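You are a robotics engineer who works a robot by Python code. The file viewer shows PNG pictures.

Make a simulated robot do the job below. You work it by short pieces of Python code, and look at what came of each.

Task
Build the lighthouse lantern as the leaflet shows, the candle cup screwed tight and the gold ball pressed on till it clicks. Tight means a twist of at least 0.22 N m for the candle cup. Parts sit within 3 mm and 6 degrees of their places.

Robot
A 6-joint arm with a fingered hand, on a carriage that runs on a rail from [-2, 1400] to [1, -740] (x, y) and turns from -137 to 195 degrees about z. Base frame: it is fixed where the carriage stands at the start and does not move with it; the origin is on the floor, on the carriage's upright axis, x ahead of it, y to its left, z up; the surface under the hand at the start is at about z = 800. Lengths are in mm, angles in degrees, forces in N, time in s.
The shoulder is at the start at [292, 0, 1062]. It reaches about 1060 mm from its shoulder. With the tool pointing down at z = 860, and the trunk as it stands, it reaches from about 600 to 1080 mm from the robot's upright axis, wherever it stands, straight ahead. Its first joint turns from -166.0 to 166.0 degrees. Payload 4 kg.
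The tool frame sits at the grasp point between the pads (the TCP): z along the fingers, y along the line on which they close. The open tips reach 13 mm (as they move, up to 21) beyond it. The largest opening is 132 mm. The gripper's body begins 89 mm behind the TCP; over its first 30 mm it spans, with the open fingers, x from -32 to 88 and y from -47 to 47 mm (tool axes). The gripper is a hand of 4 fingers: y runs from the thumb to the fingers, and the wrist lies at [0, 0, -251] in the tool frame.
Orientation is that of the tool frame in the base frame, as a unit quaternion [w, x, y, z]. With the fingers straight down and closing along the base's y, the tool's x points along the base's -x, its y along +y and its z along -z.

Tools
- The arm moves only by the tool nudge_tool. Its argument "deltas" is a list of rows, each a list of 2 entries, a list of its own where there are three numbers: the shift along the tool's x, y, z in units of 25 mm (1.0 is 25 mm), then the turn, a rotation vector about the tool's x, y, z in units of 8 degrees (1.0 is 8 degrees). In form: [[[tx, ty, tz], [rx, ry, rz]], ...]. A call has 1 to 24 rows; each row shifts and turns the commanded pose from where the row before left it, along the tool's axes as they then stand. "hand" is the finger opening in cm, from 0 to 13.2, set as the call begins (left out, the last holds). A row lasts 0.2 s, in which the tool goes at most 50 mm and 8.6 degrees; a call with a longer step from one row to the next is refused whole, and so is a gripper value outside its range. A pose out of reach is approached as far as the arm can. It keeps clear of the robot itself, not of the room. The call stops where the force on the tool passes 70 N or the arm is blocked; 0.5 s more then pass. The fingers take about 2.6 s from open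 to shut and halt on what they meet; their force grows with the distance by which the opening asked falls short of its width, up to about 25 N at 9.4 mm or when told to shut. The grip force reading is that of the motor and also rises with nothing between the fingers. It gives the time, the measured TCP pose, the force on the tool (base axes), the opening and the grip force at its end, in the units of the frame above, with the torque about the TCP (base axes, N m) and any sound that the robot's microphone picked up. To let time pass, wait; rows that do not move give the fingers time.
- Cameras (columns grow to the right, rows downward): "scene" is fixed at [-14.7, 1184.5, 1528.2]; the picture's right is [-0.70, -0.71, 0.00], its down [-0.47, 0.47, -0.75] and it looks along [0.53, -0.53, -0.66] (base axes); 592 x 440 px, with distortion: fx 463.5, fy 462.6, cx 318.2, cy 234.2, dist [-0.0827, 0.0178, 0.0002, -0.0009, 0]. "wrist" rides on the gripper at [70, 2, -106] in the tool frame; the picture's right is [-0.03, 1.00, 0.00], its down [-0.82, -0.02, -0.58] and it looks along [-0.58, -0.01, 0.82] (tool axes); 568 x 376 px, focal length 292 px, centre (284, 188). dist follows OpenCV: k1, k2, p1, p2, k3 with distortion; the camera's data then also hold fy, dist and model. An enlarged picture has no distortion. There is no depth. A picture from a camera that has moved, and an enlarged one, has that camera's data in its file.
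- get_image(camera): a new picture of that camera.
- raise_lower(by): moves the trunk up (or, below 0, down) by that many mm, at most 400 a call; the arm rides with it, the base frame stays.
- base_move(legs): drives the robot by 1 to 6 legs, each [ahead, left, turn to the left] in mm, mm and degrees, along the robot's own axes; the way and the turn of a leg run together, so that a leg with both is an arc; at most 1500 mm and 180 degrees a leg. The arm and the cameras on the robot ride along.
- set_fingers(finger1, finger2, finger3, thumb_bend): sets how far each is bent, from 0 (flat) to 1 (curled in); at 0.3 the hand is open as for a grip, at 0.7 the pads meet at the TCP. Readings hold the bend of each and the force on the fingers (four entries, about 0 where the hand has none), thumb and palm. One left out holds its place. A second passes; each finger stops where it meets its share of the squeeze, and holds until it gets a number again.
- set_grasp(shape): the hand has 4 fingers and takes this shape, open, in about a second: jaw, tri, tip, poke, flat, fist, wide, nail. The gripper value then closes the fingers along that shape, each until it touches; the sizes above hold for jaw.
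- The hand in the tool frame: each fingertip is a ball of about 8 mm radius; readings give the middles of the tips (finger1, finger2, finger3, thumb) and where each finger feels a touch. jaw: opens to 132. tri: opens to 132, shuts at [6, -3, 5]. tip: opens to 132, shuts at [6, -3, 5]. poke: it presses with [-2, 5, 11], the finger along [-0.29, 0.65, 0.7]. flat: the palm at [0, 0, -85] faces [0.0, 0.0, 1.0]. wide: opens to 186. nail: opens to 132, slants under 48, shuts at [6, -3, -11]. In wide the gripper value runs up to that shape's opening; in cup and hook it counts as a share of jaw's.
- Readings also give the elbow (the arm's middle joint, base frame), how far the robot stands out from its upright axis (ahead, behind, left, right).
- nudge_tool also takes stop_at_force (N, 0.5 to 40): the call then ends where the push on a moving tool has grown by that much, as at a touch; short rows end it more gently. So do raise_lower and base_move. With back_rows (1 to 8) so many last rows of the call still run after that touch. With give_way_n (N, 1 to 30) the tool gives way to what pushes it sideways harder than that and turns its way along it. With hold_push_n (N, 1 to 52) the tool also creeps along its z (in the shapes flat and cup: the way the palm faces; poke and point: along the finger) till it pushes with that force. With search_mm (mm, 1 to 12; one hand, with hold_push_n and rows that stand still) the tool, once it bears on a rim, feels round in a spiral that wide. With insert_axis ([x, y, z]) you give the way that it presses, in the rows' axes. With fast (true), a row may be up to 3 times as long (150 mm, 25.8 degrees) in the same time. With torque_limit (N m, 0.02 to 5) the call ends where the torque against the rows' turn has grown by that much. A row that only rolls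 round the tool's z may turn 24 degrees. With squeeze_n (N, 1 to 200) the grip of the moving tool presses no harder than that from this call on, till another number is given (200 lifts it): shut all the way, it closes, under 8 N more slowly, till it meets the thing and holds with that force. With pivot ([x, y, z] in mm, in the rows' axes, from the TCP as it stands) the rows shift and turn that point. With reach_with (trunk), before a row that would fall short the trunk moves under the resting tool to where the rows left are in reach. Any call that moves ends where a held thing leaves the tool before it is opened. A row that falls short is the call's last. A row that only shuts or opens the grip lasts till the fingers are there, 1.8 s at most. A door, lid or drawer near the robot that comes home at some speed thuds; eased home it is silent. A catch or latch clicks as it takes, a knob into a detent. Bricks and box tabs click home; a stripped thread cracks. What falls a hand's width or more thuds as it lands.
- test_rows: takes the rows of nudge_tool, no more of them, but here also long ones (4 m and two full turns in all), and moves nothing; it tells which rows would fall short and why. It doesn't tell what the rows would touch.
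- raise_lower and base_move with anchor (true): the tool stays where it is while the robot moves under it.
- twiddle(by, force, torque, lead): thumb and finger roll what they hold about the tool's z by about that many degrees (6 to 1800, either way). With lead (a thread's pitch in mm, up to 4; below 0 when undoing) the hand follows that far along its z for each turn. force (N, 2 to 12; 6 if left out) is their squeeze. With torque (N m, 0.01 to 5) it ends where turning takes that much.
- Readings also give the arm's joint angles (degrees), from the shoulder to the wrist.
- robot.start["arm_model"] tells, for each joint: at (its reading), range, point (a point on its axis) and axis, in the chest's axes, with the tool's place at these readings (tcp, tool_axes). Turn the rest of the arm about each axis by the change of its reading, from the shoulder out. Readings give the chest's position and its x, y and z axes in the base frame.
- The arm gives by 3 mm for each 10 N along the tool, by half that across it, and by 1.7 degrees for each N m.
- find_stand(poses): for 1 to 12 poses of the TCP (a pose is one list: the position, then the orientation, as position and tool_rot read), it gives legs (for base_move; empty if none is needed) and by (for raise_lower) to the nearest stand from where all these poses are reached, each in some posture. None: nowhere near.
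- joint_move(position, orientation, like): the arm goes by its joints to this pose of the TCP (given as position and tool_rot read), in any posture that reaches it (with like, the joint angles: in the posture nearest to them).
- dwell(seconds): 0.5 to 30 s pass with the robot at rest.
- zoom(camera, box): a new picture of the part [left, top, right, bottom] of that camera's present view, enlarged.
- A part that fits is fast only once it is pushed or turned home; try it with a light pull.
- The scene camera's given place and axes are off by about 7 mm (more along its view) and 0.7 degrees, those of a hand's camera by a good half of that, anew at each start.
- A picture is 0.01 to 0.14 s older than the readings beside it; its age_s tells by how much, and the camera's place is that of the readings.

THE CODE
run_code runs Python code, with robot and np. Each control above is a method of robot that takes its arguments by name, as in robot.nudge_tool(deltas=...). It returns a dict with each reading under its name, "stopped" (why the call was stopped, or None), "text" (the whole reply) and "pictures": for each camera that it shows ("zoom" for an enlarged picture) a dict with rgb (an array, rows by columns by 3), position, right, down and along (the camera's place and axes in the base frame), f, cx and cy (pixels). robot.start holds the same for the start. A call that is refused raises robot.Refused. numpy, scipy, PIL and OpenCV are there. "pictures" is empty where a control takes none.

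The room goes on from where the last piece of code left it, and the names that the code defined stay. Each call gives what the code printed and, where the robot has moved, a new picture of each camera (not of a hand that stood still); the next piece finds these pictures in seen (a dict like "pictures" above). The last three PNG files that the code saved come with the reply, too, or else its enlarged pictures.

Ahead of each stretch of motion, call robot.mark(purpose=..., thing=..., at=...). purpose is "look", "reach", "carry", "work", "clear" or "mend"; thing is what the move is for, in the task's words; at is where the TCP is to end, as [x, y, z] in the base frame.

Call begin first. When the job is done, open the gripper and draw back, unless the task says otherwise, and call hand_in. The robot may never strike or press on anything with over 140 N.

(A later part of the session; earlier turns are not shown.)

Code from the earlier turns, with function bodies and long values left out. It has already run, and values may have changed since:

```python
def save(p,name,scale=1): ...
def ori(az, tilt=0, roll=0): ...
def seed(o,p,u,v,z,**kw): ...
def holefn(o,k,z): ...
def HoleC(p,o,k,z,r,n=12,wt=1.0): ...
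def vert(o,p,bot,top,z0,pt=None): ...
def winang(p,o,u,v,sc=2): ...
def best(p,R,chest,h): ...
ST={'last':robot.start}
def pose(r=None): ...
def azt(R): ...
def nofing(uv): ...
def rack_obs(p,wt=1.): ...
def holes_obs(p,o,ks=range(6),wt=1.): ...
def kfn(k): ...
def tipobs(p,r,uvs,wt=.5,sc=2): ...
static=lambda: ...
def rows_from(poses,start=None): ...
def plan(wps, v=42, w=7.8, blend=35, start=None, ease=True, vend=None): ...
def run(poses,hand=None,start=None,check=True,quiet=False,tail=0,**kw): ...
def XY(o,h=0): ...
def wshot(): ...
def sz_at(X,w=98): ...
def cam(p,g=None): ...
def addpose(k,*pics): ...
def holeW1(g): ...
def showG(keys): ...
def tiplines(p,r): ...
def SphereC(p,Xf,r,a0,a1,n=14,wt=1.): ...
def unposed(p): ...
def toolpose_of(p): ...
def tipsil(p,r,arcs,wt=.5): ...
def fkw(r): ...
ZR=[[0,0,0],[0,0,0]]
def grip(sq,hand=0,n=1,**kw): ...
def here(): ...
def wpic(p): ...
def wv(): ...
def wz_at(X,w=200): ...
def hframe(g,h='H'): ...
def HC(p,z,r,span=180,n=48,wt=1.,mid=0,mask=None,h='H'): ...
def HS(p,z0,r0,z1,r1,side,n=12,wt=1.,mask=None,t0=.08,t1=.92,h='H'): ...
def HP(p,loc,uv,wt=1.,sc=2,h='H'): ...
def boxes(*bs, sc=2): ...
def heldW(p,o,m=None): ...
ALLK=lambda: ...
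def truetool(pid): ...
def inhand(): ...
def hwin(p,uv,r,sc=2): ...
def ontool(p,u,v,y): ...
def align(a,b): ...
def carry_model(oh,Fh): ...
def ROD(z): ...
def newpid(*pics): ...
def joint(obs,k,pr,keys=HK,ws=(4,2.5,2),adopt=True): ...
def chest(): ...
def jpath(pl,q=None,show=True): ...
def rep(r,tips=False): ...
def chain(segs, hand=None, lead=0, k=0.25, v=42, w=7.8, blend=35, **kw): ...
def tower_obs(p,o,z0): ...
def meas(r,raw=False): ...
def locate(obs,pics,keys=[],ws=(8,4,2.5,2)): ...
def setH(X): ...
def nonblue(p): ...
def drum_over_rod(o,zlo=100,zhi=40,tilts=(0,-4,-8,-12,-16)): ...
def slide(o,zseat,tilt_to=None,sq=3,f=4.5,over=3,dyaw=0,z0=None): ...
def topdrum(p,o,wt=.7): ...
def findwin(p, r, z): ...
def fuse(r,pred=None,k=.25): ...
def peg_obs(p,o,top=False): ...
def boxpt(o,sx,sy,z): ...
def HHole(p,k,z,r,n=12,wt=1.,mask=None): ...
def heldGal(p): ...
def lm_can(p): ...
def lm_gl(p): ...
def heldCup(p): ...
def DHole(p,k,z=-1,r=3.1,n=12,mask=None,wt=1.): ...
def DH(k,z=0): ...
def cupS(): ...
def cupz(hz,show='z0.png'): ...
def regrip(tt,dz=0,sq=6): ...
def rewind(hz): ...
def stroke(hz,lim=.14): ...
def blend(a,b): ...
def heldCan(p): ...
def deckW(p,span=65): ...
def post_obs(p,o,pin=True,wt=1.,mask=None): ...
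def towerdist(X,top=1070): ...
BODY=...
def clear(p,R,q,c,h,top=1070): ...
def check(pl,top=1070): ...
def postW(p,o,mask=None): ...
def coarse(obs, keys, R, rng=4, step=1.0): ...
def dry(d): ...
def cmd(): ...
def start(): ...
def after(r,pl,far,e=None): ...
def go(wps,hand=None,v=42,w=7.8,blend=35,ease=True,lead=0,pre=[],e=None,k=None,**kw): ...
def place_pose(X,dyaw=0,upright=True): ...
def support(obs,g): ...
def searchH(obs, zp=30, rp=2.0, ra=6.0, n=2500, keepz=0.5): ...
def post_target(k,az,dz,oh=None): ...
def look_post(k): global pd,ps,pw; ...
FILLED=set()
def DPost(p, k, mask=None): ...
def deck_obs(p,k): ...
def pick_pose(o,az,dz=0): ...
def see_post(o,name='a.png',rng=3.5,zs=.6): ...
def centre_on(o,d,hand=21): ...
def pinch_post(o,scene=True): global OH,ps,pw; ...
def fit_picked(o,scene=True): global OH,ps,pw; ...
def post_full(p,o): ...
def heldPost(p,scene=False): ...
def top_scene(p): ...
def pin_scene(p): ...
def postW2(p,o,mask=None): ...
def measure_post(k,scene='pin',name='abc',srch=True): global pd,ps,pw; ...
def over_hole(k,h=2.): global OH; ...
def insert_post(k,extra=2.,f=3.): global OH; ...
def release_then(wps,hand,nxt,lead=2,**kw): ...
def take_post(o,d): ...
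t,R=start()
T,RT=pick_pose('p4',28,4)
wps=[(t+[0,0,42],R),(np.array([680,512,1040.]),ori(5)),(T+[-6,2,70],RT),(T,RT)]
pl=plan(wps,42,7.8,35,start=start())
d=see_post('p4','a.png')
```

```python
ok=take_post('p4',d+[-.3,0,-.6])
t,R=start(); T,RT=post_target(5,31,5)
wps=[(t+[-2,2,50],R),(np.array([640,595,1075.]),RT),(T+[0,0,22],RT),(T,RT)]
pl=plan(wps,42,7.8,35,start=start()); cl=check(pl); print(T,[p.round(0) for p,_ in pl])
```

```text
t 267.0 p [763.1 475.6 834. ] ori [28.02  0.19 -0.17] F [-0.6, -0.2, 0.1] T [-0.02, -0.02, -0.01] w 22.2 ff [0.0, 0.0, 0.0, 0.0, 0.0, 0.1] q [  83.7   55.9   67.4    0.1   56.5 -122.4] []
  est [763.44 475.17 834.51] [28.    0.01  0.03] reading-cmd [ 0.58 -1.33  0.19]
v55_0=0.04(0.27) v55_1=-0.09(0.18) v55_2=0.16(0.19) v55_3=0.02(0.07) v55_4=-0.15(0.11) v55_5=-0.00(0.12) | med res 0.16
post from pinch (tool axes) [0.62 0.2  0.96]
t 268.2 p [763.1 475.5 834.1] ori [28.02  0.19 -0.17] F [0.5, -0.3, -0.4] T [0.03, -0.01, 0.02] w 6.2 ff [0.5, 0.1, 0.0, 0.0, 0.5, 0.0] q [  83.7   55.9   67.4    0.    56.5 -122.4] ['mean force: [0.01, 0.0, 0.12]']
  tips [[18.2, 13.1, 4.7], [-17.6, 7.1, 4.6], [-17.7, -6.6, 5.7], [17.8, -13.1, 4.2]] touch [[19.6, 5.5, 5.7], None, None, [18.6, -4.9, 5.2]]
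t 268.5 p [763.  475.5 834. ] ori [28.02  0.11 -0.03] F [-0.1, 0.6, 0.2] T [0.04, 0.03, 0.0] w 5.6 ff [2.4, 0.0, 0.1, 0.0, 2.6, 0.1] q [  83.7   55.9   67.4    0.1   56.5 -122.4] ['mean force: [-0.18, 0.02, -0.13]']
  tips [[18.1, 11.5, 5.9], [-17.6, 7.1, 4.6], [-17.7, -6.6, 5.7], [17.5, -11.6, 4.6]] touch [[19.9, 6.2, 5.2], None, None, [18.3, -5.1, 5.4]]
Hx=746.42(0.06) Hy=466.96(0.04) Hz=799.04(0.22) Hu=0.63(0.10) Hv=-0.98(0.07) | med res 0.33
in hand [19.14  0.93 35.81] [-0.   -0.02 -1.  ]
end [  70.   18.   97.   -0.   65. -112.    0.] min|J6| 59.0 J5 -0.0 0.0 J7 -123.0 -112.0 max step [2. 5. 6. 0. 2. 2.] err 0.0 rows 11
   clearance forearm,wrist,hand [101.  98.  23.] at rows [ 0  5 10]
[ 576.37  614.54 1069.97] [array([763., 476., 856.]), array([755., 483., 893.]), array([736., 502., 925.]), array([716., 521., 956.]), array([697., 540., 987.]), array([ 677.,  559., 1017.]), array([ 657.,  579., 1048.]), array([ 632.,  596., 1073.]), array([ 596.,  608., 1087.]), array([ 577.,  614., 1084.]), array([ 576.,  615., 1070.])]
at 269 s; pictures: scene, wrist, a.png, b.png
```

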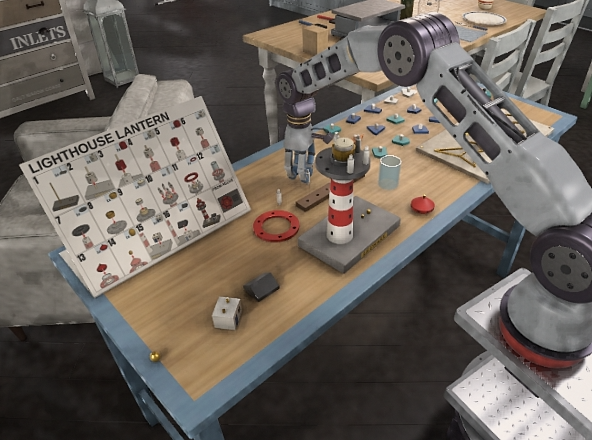

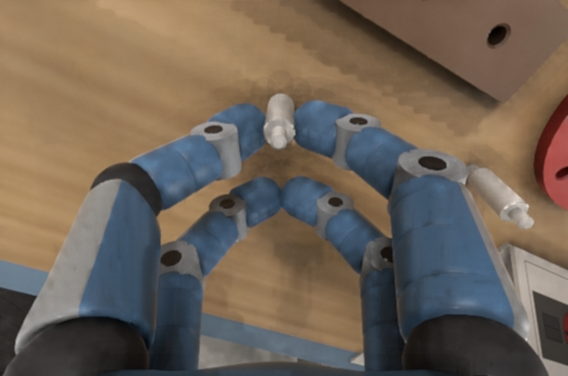

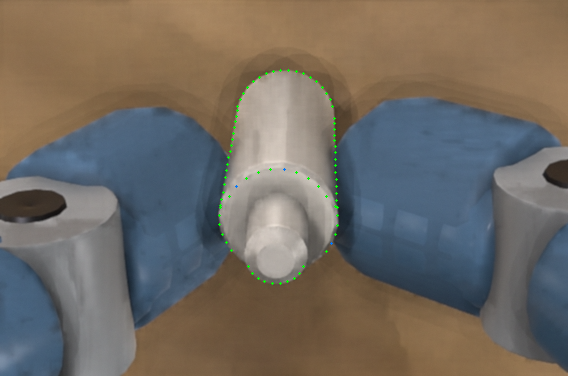

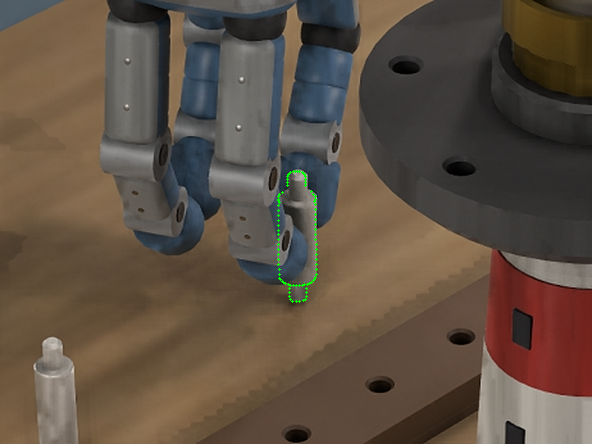

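```python
robot.mark(purpose='carry',thing='post',at=list(post_target(5,31,-9)[0]))
r=go(wps,e=np.array([.8,-1.8,.7])); measure_post(5,None,'abc')
```

```text
t 271.2 p [ 575.9  616.7 1068.6] ori [30.85 -0.05  0.25] F [0.1, 0.4, 0.5] T [-0.02, -0.03, -0.03] w 6.4 ff [3.8, 0.0, 0.0, 0.1, 3.9, 0.0] q [  70.1   18.3   96.8    0.2   65.1 -111.8] []
  est [ 576.22  614.47 1069.85] [31.02  0.01  0.02] reading-cmd [ 0.48  0.43 -0.55]
Hx=560.73(0.09) Hy=604.02(0.07) Hz=1034.40(0.34) Hu=-0.61(0.19) Hv=0.58(0.14) v56_0=1.36(0.37) v56_1=-0.65(0.30) v56_2=-0.69(0.12) v56_3=0.04(0.11) v56_4=0.08(0.14) v56_5=0.02(0.06) | med res 0.27
pin - hole [ 1.25 -1.46  5.24] in hand [19.37  0.08 34.71] est-cmd [ 2.   -2.37 -0.05]
at 271 s; pictures: scene, wrist, a.png, b.png, c.png
```

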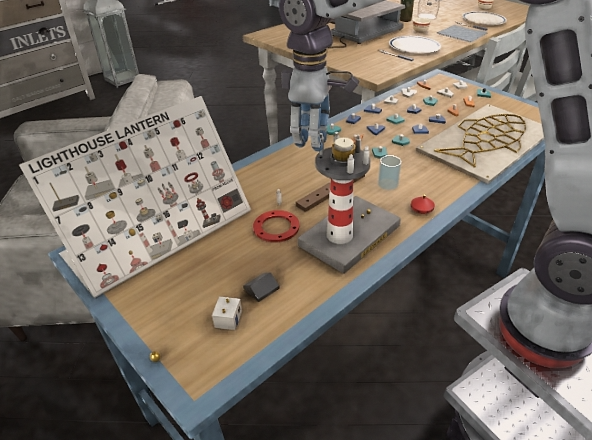

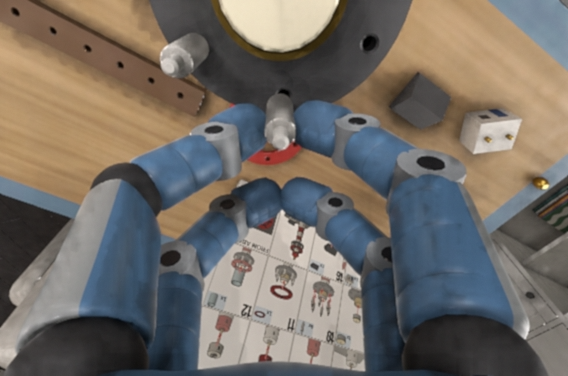

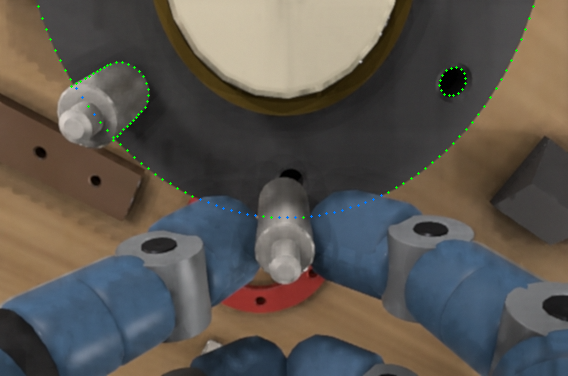

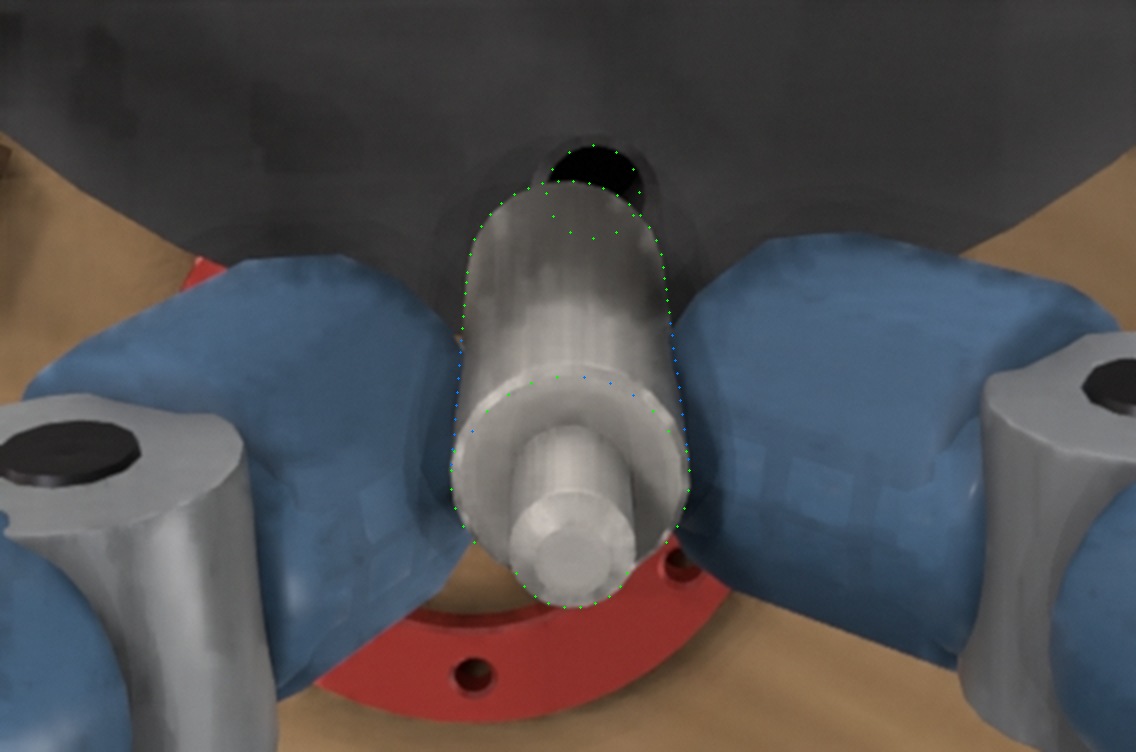

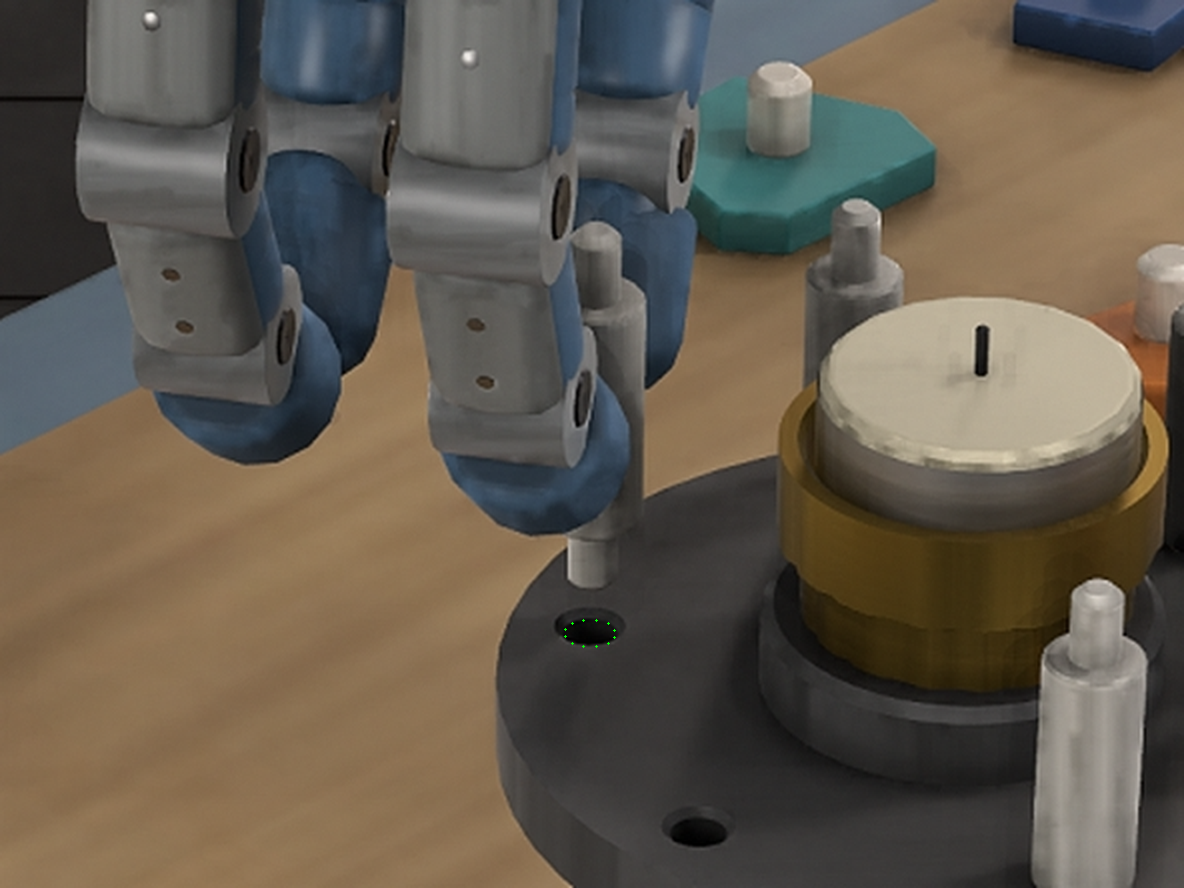

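```python
r=insert_post(5,extra=1.5); measure_post(5,'top','b')
t,R=start(); T,RT=pick_pose('p5',42,4)
wps=[(t+[0,0,42],R),(np.array([690,606,1045.]),ori(36)),(T+[-4,2,70],RT),(T,RT)]
pl=plan(wps,42,7.8,35,start=start()); cl=check(pl); print(T,[p.round(0) for p,_ in pl])
```

```text
t 272.8 p [ 574.7  617.1 1053.8] ori [30.85 -0.05  0.25] F [1.2, -0.4, 2.8] T [-0.01, 0.01, 0.01] w 6.4 ff [4.4, 0.0, 0.0, 0.1, 4.4, 0.1] q [  69.9   18.8   98.4    0.2   63.  -111.7] []
est [ 576.45  615.1  1053.36] planned seat 1054.8562342129053
   wrist only [-0.3  -0.08 -8.81]
Hx=559.24(0.08) Hy=605.41(0.06) Hz=1020.04(0.22) Hu=-0.04(0.21) Hv=0.03(0.13) v57_0=0.24(0.50) v57_1=-0.23(0.29) v57_2=1.26(0.12) v57_3=0.04(0.11) v57_4=0.34(0.20) v57_5=0.03(0.06) | med res 0.25
pin - hole [-0.25 -0.07 -9.12] in hand [19.17  0.32 34.33] est-cmd [ 1.62 -2.35  0.88]
end [  74.   54.   71.   -0.   55. -127.    0.] min|J6| 55.0 J5 -0.0 0.0 J7 -127.0 -112.0 max step [1. 6. 6. 0. 3. 2.] err 0.0 rows 11
   clearance forearm,wrist,hand [ 67. 110.  27.] at rows [10  6  0]
[747.37 592.39 837.83] [array([ 576.,  615., 1074.]), array([ 593.,  614., 1089.]), array([ 630.,  611., 1072.]), array([ 666.,  608., 1055.]), array([ 693.,  605., 1030.]), array([710., 602., 994.]), array([724., 599., 957.]), array([738., 596., 919.]), array([745., 594., 880.]), array([747., 593., 852.]), array([747., 592., 838.])]
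at 273 s; pictures: scene, wrist, b.png
```

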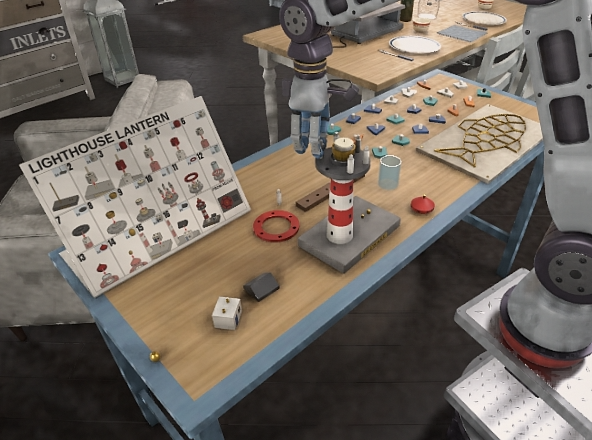

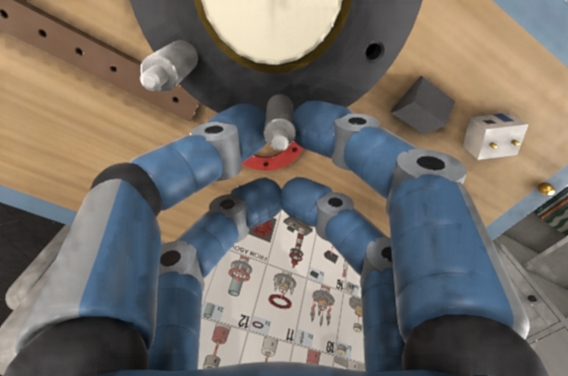

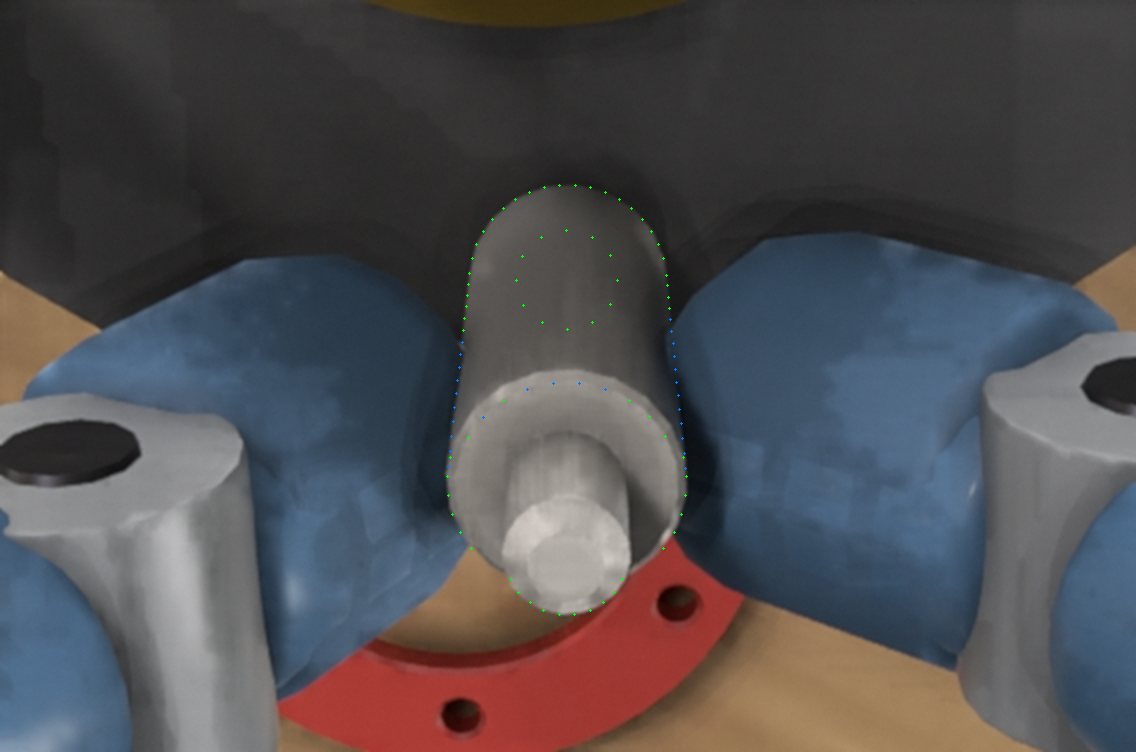

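```python
r=release_then(wps,32,dict(purpose='reach',thing='post',at=list(pick_pose('p5',42)[0])),e=np.array([1.3,-1.7,1.]))
FILLED.add(5)
d=see_post('p5','a.png'); save(sz_at(DH(5,15),110),'c.png',1); print('est-cmd',here()[0]-ST['cmd'][0])
```

```text
opened 31.4 274.2
t 276.9 p [745.9 595.1 835.4] ori [41.84  0.04  0.11] F [-0.2, 0.8, 0.7] T [-0.01, -0.04, 0.0] w 32.2 ff [0.1, 0.0, 0.1, 0.0, 0.0, 0.1] q [  74.1   53.4   72.     0.1   54.6 -126.6] []
  est [747.28 592.43 837.52] [41.99 -0.    0.  ] reading-cmd [-0.08  0.97 -1.12]
v58_0=-0.42(0.24) v58_1=-0.58(0.23) v58_2=0.14(0.18) v58_3=0.17(0.08) v58_4=-0.11(0.09) v58_5=-0.00(0.12) | med res 0.24
post from pinch (tool axes) [-0.36 -0.06  4.  ]
est-cmd [ 1.07 -1.96  1.37]
at 277 s; pictures: scene, wrist, a.png, c.png
```

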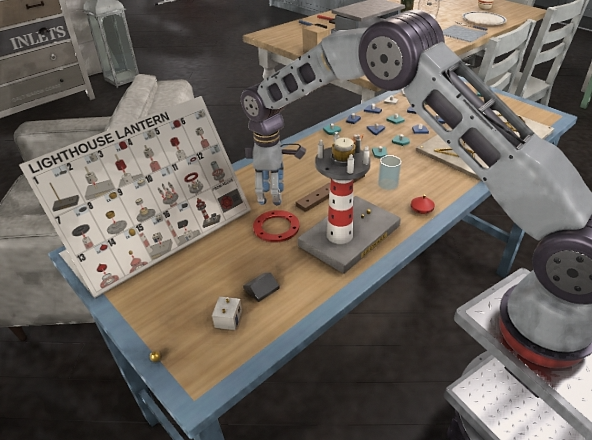

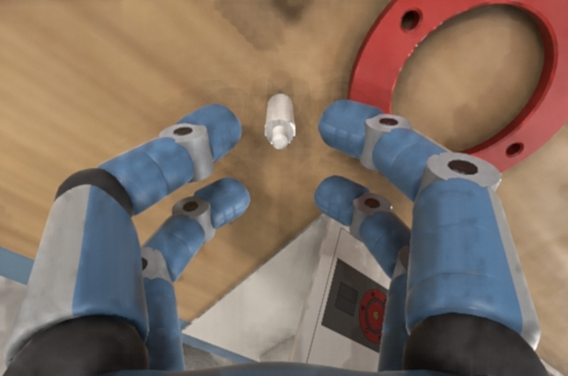

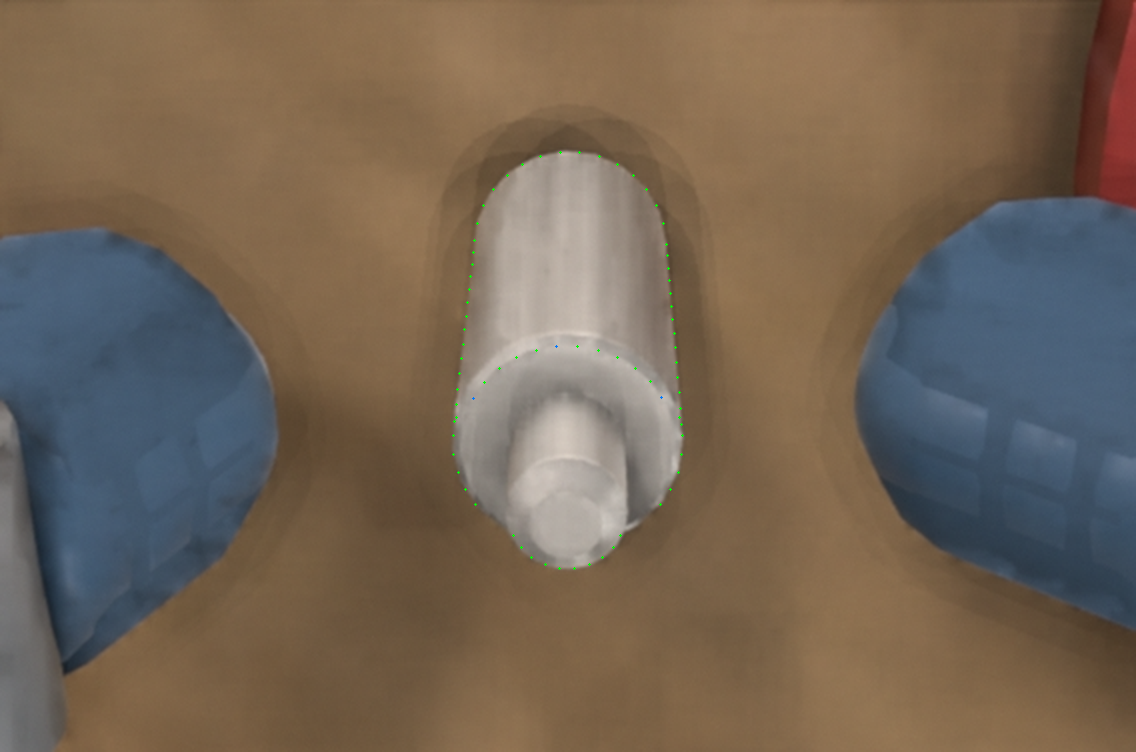

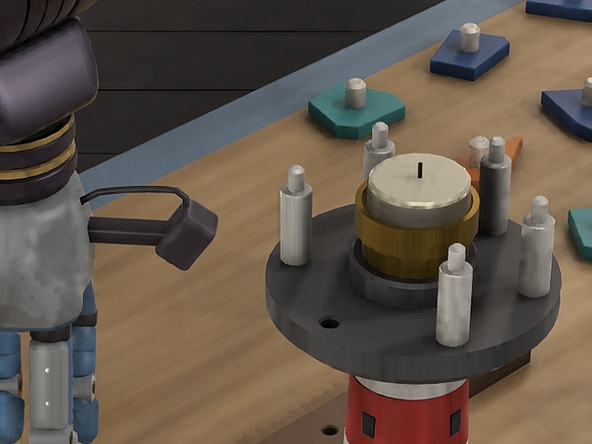

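```python
ok=take_post('p5',d)
t,R=start(); T,RT=post_target(0,89,5)
wps=[(t+[-2,2,50],ori(46)),(np.array([620,660,1085.]),ori(80)),(T+[0,2,30],RT),(T,RT)]
pl=plan(wps,42,7.8,35,start=start()); cl=check(pl); print(T,[p.round(0) for p,_ in pl])
```

```text
t 277.8 p [746.4 593.3 832.7] ori [41.84  0.04  0.11] F [-0.5, 0.3, -0.4] T [0.01, 0.0, -0.02] w 22.4 ff [0.2, 0.1, 0.0, 0.0, 0.1, 0.0] q [  74.1   53.7   72.     0.1   54.2 -126.6] []
  est [747.37 592.37 834.09] [42.   -0.01 -0.01] reading-cmd [ 0.58 -0.8   0.  ]
v59_0=-0.58(0.26) v59_1=-1.12(0.24) v59_2=-0.28(0.17) v59_3=0.23(0.09) v59_4=-0.18(0.10) v59_5=-0.00(0.12) | med res 0.28
post from pinch (tool axes) [-0.65  0.36  0.25]
t 279.0 p [746.4 593.3 832.9] ori [41.84 -0.    0.  ] F [0.3, 0.1, -0.7] T [-0.02, 0.02, -0.01] w 5.1 ff [1.6, 0.0, 0.0, 0.0, 1.6, 0.0] q [  74.1   53.7   72.     0.1   54.3 -126.6] ['mean force: [0.1, 0.04, 0.36]']
  tips [[18.0, 13.1, 5.5], [-17.7, 6.7, 4.7], [-18.6, -7.3, 5.9], [19.1, -12.4, 5.8]] touch [[17.9, 5.8, 6.4], None, None, [18.4, -5.6, 5.2]]
t 279.3 p [746.4 593.3 832.9] ori [41.84  0.04  0.11] F [0.7, 0.1, -0.2] T [-0.03, -0.01, 0.03] w 5.4 ff [4.9, 0.1, 0.1, 0.0, 4.8, 0.1] q [  74.1   53.7   72.     0.1   54.2 -126.6] ['mean force: [0.11, -0.1, -0.2]']
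  tips [[17.8, 12.5, 4.3], [-17.8, 6.3, 4.1], [-17.9, -5.4, 3.7], [19.0, -11.3, 5.3]] touch [[17.2, 5.6, 5.1], None, None, [18.2, -5.9, 5.3]]
Hx=733.36(0.05) Hy=580.45(0.04) Hz=798.89(0.17) Hu=0.85(0.09) Hv=-0.11(0.08) | med res 0.26
in hand [17.73  0.87 35.28] [-0.01 -0.01 -1.  ]
end [  66.   12.  105.    0.   62. -165.    0.] min|J6| 56.0 J5 -0.0 0.0 J7 -165.0 -129.0 max step [1. 5. 7. 0. 3. 5.] err 0.0 rows 12
   clearance forearm,wrist,hand [77. 87. 21.] at rows [0 4 6]
[ 520.43  645.5  1069.44] [array([746., 592., 854.]), array([739., 597., 893.]), array([719., 607., 926.]), array([698., 618., 959.]), array([678., 629., 992.]), array([ 657.,  640., 1025.]), array([ 637.,  651., 1058.]), array([ 610.,  657., 1083.]), array([ 572.,  654., 1092.]), array([ 533.,  649., 1098.]), array([ 520.,  646., 1084.]), array([ 520.,  645., 1069.])]
at 279 s; pictures: scene, wrist, a.png, b.png
```

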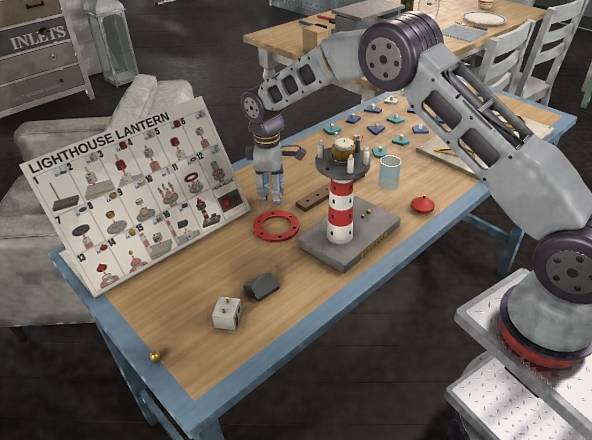

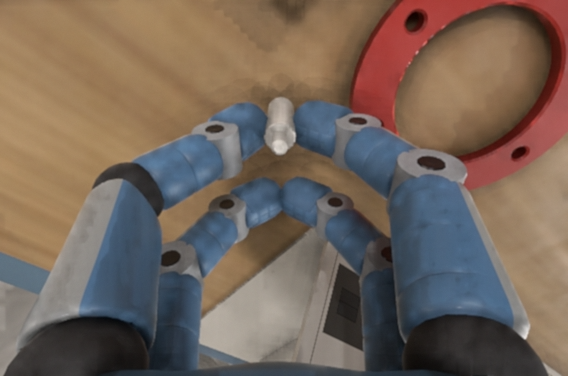

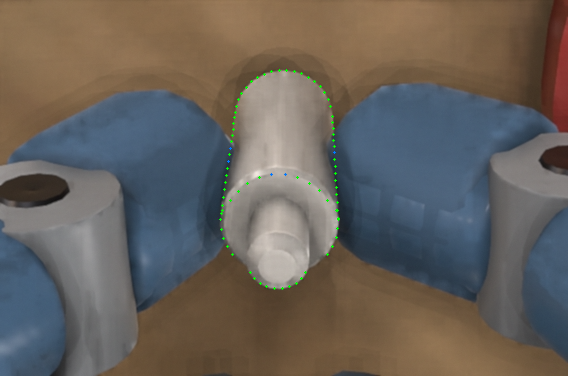

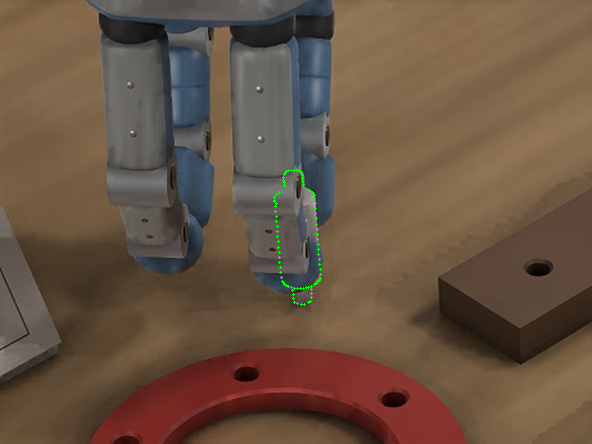

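```python
robot.mark(purpose='carry',thing='post',at=list(post_target(0,89,-9)[0]))
r=go(wps,e=np.array([3.,-3.,.2])); measure_post(0,None,'abc')
```

```text
t 282.1 p [ 516.1  649.1 1068.5] ori [89.19 -0.08  0.24] F [0.1, -0.3, 0.2] T [-0.04, 0.02, 0.02] w 5.3 ff [4.8, 0.0, 0.0, 0.0, 4.8, 0.0] q [  65.    11.8  105.9    0.    62.5 -164.9] []
  est [ 520.34  645.7  1069.3 ] [89.02 -0.01 -0.  ] reading-cmd [-1.24  0.4  -0.6 ]
Hx=518.65(0.06) Hy=627.70(0.10) Hz=1035.74(0.36) Hu=1.05(0.13) Hv=0.41(0.19) v60_0=-0.42(0.31) v60_1=0.04(0.28) v60_2=0.93(0.13) v60_3=-0.07(0.11) v60_4=-0.01(0.11) v60_5=0.15(0.06) | med res 0.22
pin - hole [-0.6  -0.09  6.58] in hand [17.91  0.85 34.43] est-cmd [ 2.42 -3.07  1.05]
at 282 s; pictures: scene, wrist, a.png, b.png, c.png
```

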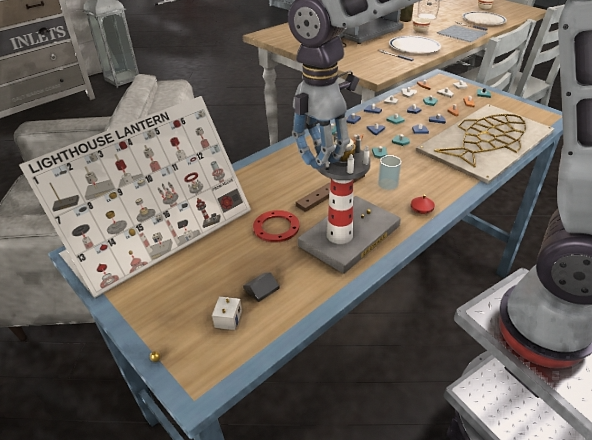

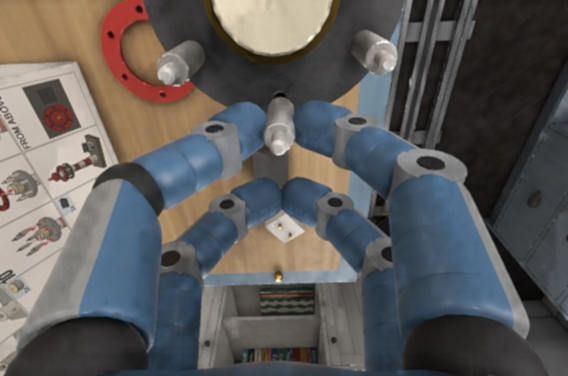

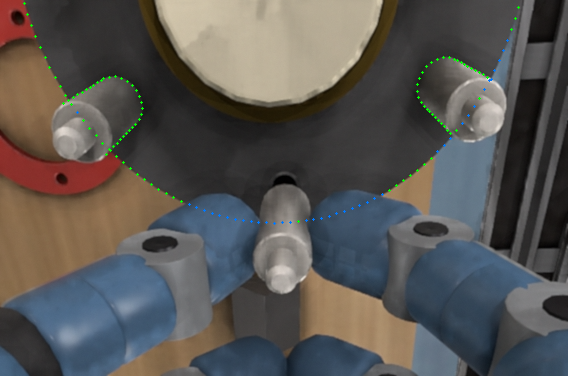

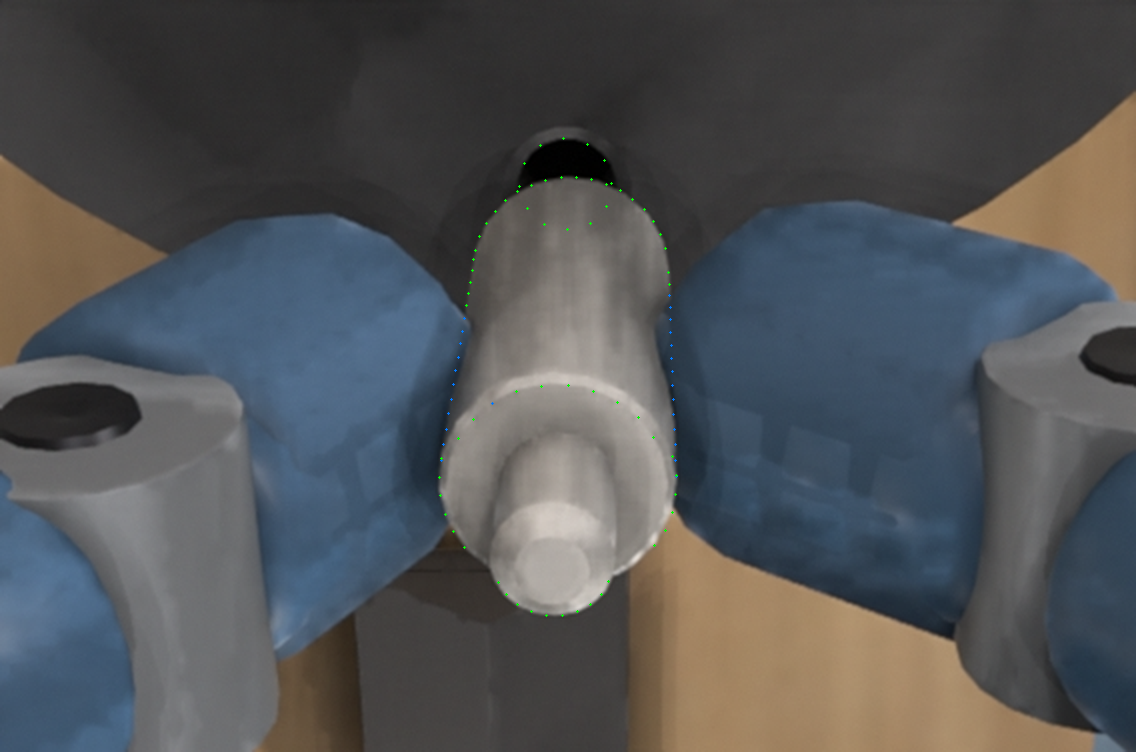

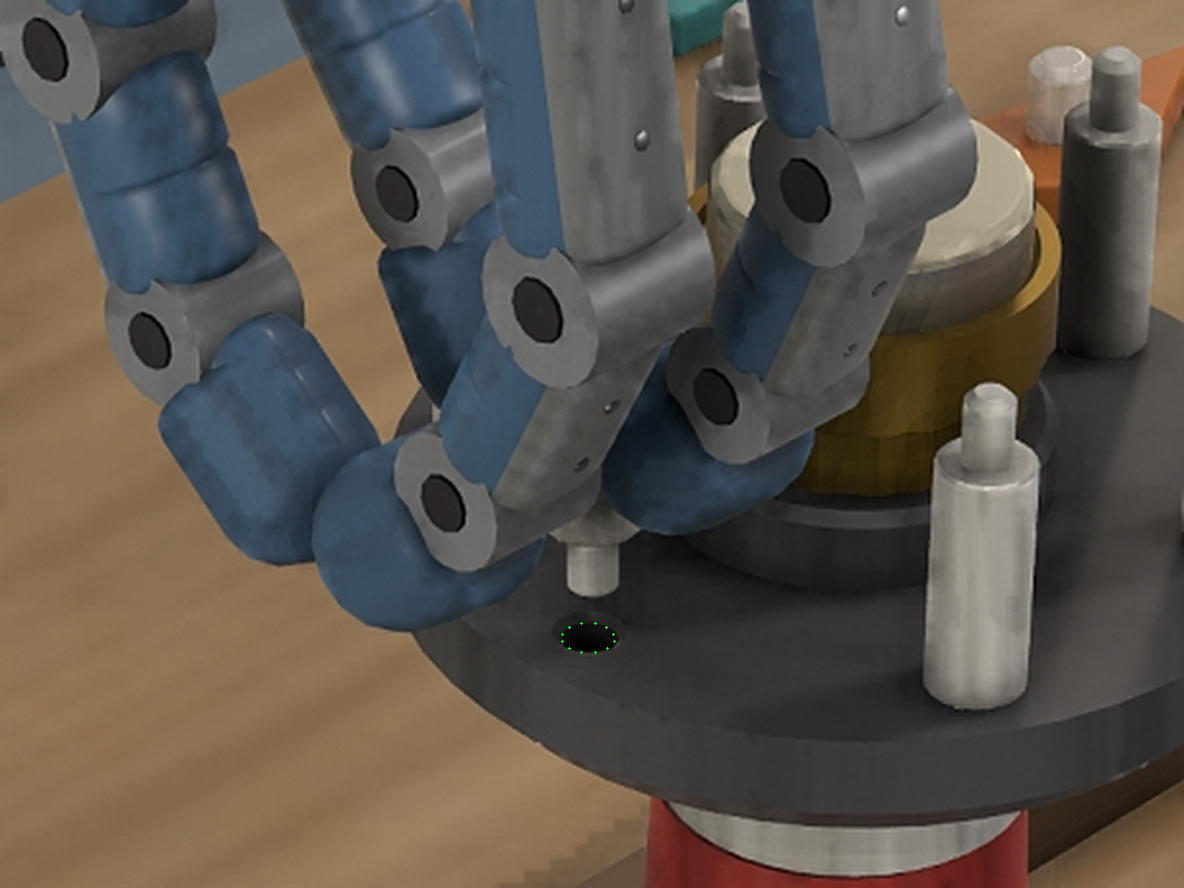

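```python
r=insert_post(0,extra=1.5); measure_post(0,None,'b')
t,R=start(); RT=ori(60); T=XY('ring',27)
wps=[(t+[0,0,48],R),(np.array([650,668,1075.]),ori(70)),(T+[4,4,110],RT),(T,RT)]
pl=plan(wps,42,7.8,35,start=start()); cl=check(pl); print(cl.round(0).T); print(T,[p.round(0) for p,_ in pl]); print(BODY.min(0),BODY.max(0))
```

```text
t 283.6 p [ 517.3  648.2 1054. ] ori [88.87 -0.08  0.08] F [0.6, 0.3, 2.4] T [-0.07, 0.0, -0.01] w 5.4 ff [5.3, 0.1, 0.1, 0.0, 5.4, 0.0] q [  65.1   12.6  107.3    0.    60.2 -164.8] []
est [ 519.89  645.54 1053.07] planned seat 1054.5740832108836
Hx=519.49(0.05) Hy=627.50(0.10) Hz=1020.54(0.36) Hu=-0.06(0.13) Hv=0.08(0.19) v61_0=0.22(0.29) v61_1=-0.51(0.25) v61_2=1.21(0.12) v61_3=0.07(0.11) v61_4=0.03(0.11) v61_5=-0.06(0.05) | med res 0.23
pin - hole [ 0.23 -0.29 -8.62] in hand [17.71  0.29 33.81] est-cmd [ 2.47 -3.29  2.28]
end [  69.   46.   89.   -0.   45. -140.    0.] min|J6| 45.0 J5 -0.0 0.0 J7 -165.0 -139.0 max step [1. 6. 7. 0. 5. 6.] err 0.0 rows 12
   clearance forearm,wrist,hand [36. 65. 27.] at rows [11 11  0]
[[210. 233. 228. 225. 218. 190. 156. 124.  93.  64.  45.  36.]
 [111. 135. 130. 132. 130. 108.  85.  72.  69.  67.  66.  65.]
 [ 27.  47.  39.  35.  44.  49.  38.  40.  41.  46.  62.  66.]]
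[671.19 644.62 825.83] [array([ 520.,  645., 1075.]), array([ 535.,  648., 1098.]), array([ 573.,  655., 1091.]), array([ 613.,  662., 1083.]), array([ 645.,  665., 1066.]), array([ 658.,  662., 1032.]), array([665., 656., 991.]), array([672., 651., 951.]), array([674., 648., 910.]), array([673., 646., 869.]), array([672., 645., 840.]), array([671., 645., 826.])]
[ -53.  -62. -138.] [ 88.  62. -20.]
at 284 s; pictures: scene, wrist, b.png
```

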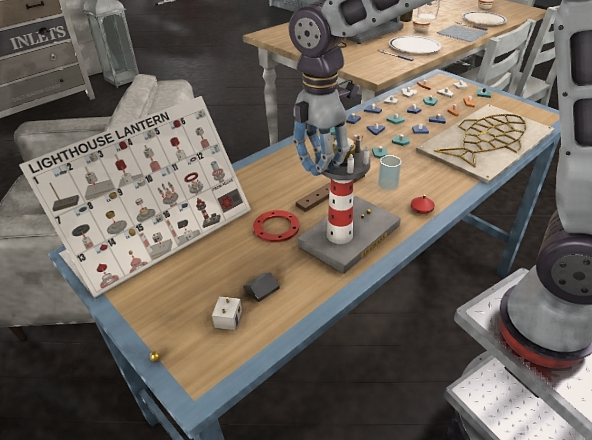

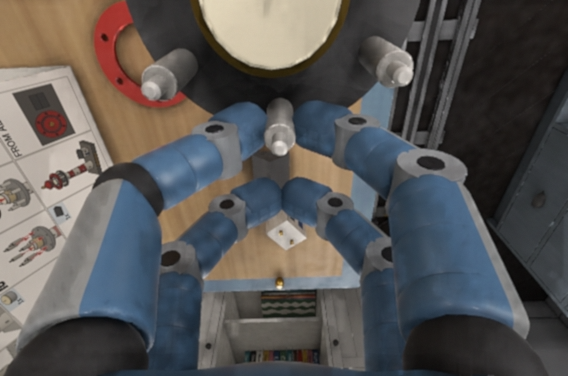

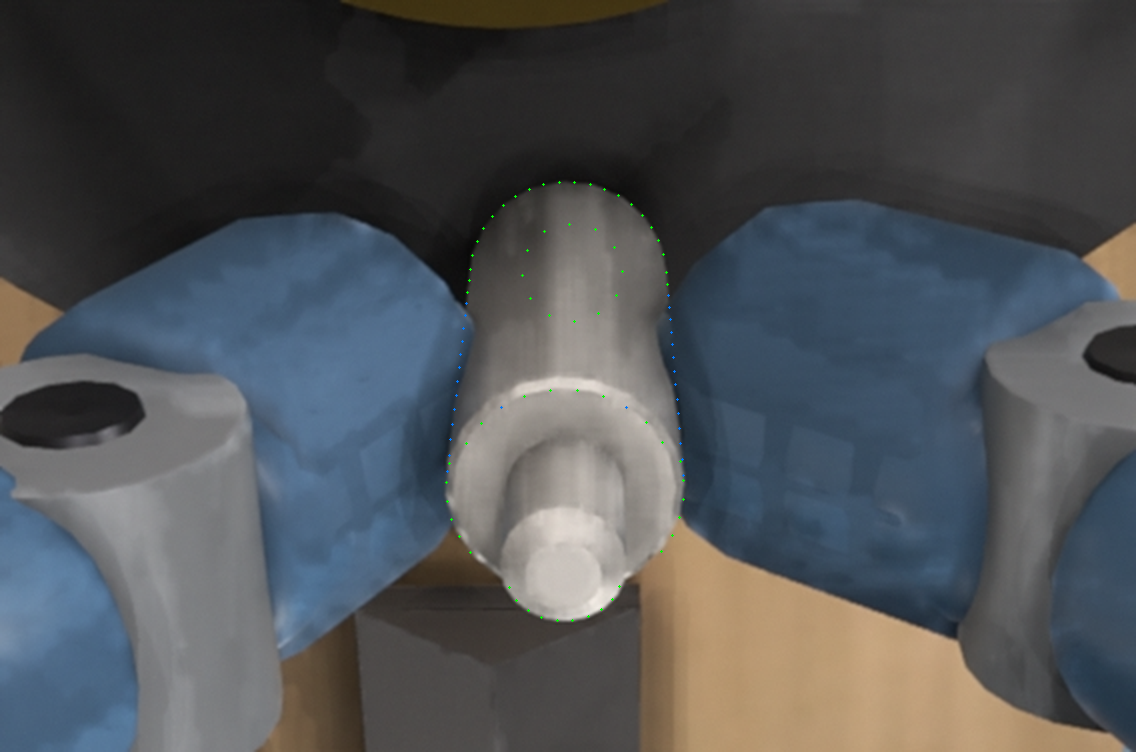

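```python
wps=[(t+[0,3,50],R),(np.array([650,670,1085.]),ori(70)),(T+[4,4,110],RT),(T+[0,0,3],RT)]
robot.mark(purpose='clear',thing='post',at=list(wps[0][0]))
r=robot.nudge_tool(deltas=[ZR],hand=3.0); ST['last']=r
robot.mark(purpose='reach',thing='ring',at=list(XY('ring',16)))
r=go(wps,hand=132,e=np.array([1.3,-2,1.])); FILLED.add(0)
r=rep(robot.set_grasp(shape='jaw'),True)
pw=wv(); save(pw,'a.png',2); save(sz_at(DH(0,15)*.5+DH(3,15)*.5,110),'b.png',2); ps=sz_at(XY('ring',10),110); save(ps,'c.png',2)
```

```text
t 288.0 p [670.3 647.3 828.3] ori [59.84 -0.2   0.11] F [0.5, -0.2, 0.1] T [0.01, 0.0, 0.01] w 131.2 ff [0.0, 0.0, 0.0, 0.0, 0.0, 0.1] q [  68.7   46.1   89.2    0.1   45.  -139.4] []
  est [670.58 644.57 829.02] [59.97 -0.    0.  ] reading-cmd [1.02 0.73 0.27]
t 288.9 p [670.1 647.8 828.2] ori [59.84 -0.2   0.11] F [0.2, 0.2, 1.3] T [-0.01, 0.01, 0.0] w 131.2 ff [0.0, 0.1, 0.1, 0.0, 0.0, 0.1] q [  68.7   46.    89.2    0.1   44.9 -139.3] []
  tips [[18.1, 73.5, 4.8], [-17.8, 73.5, 4.6], [-18.2, -73.6, 5.5], [19.3, -73.5, 5.2]] touch None
at 289 s; pictures: scene, wrist, a.png, b.png, c.png
```

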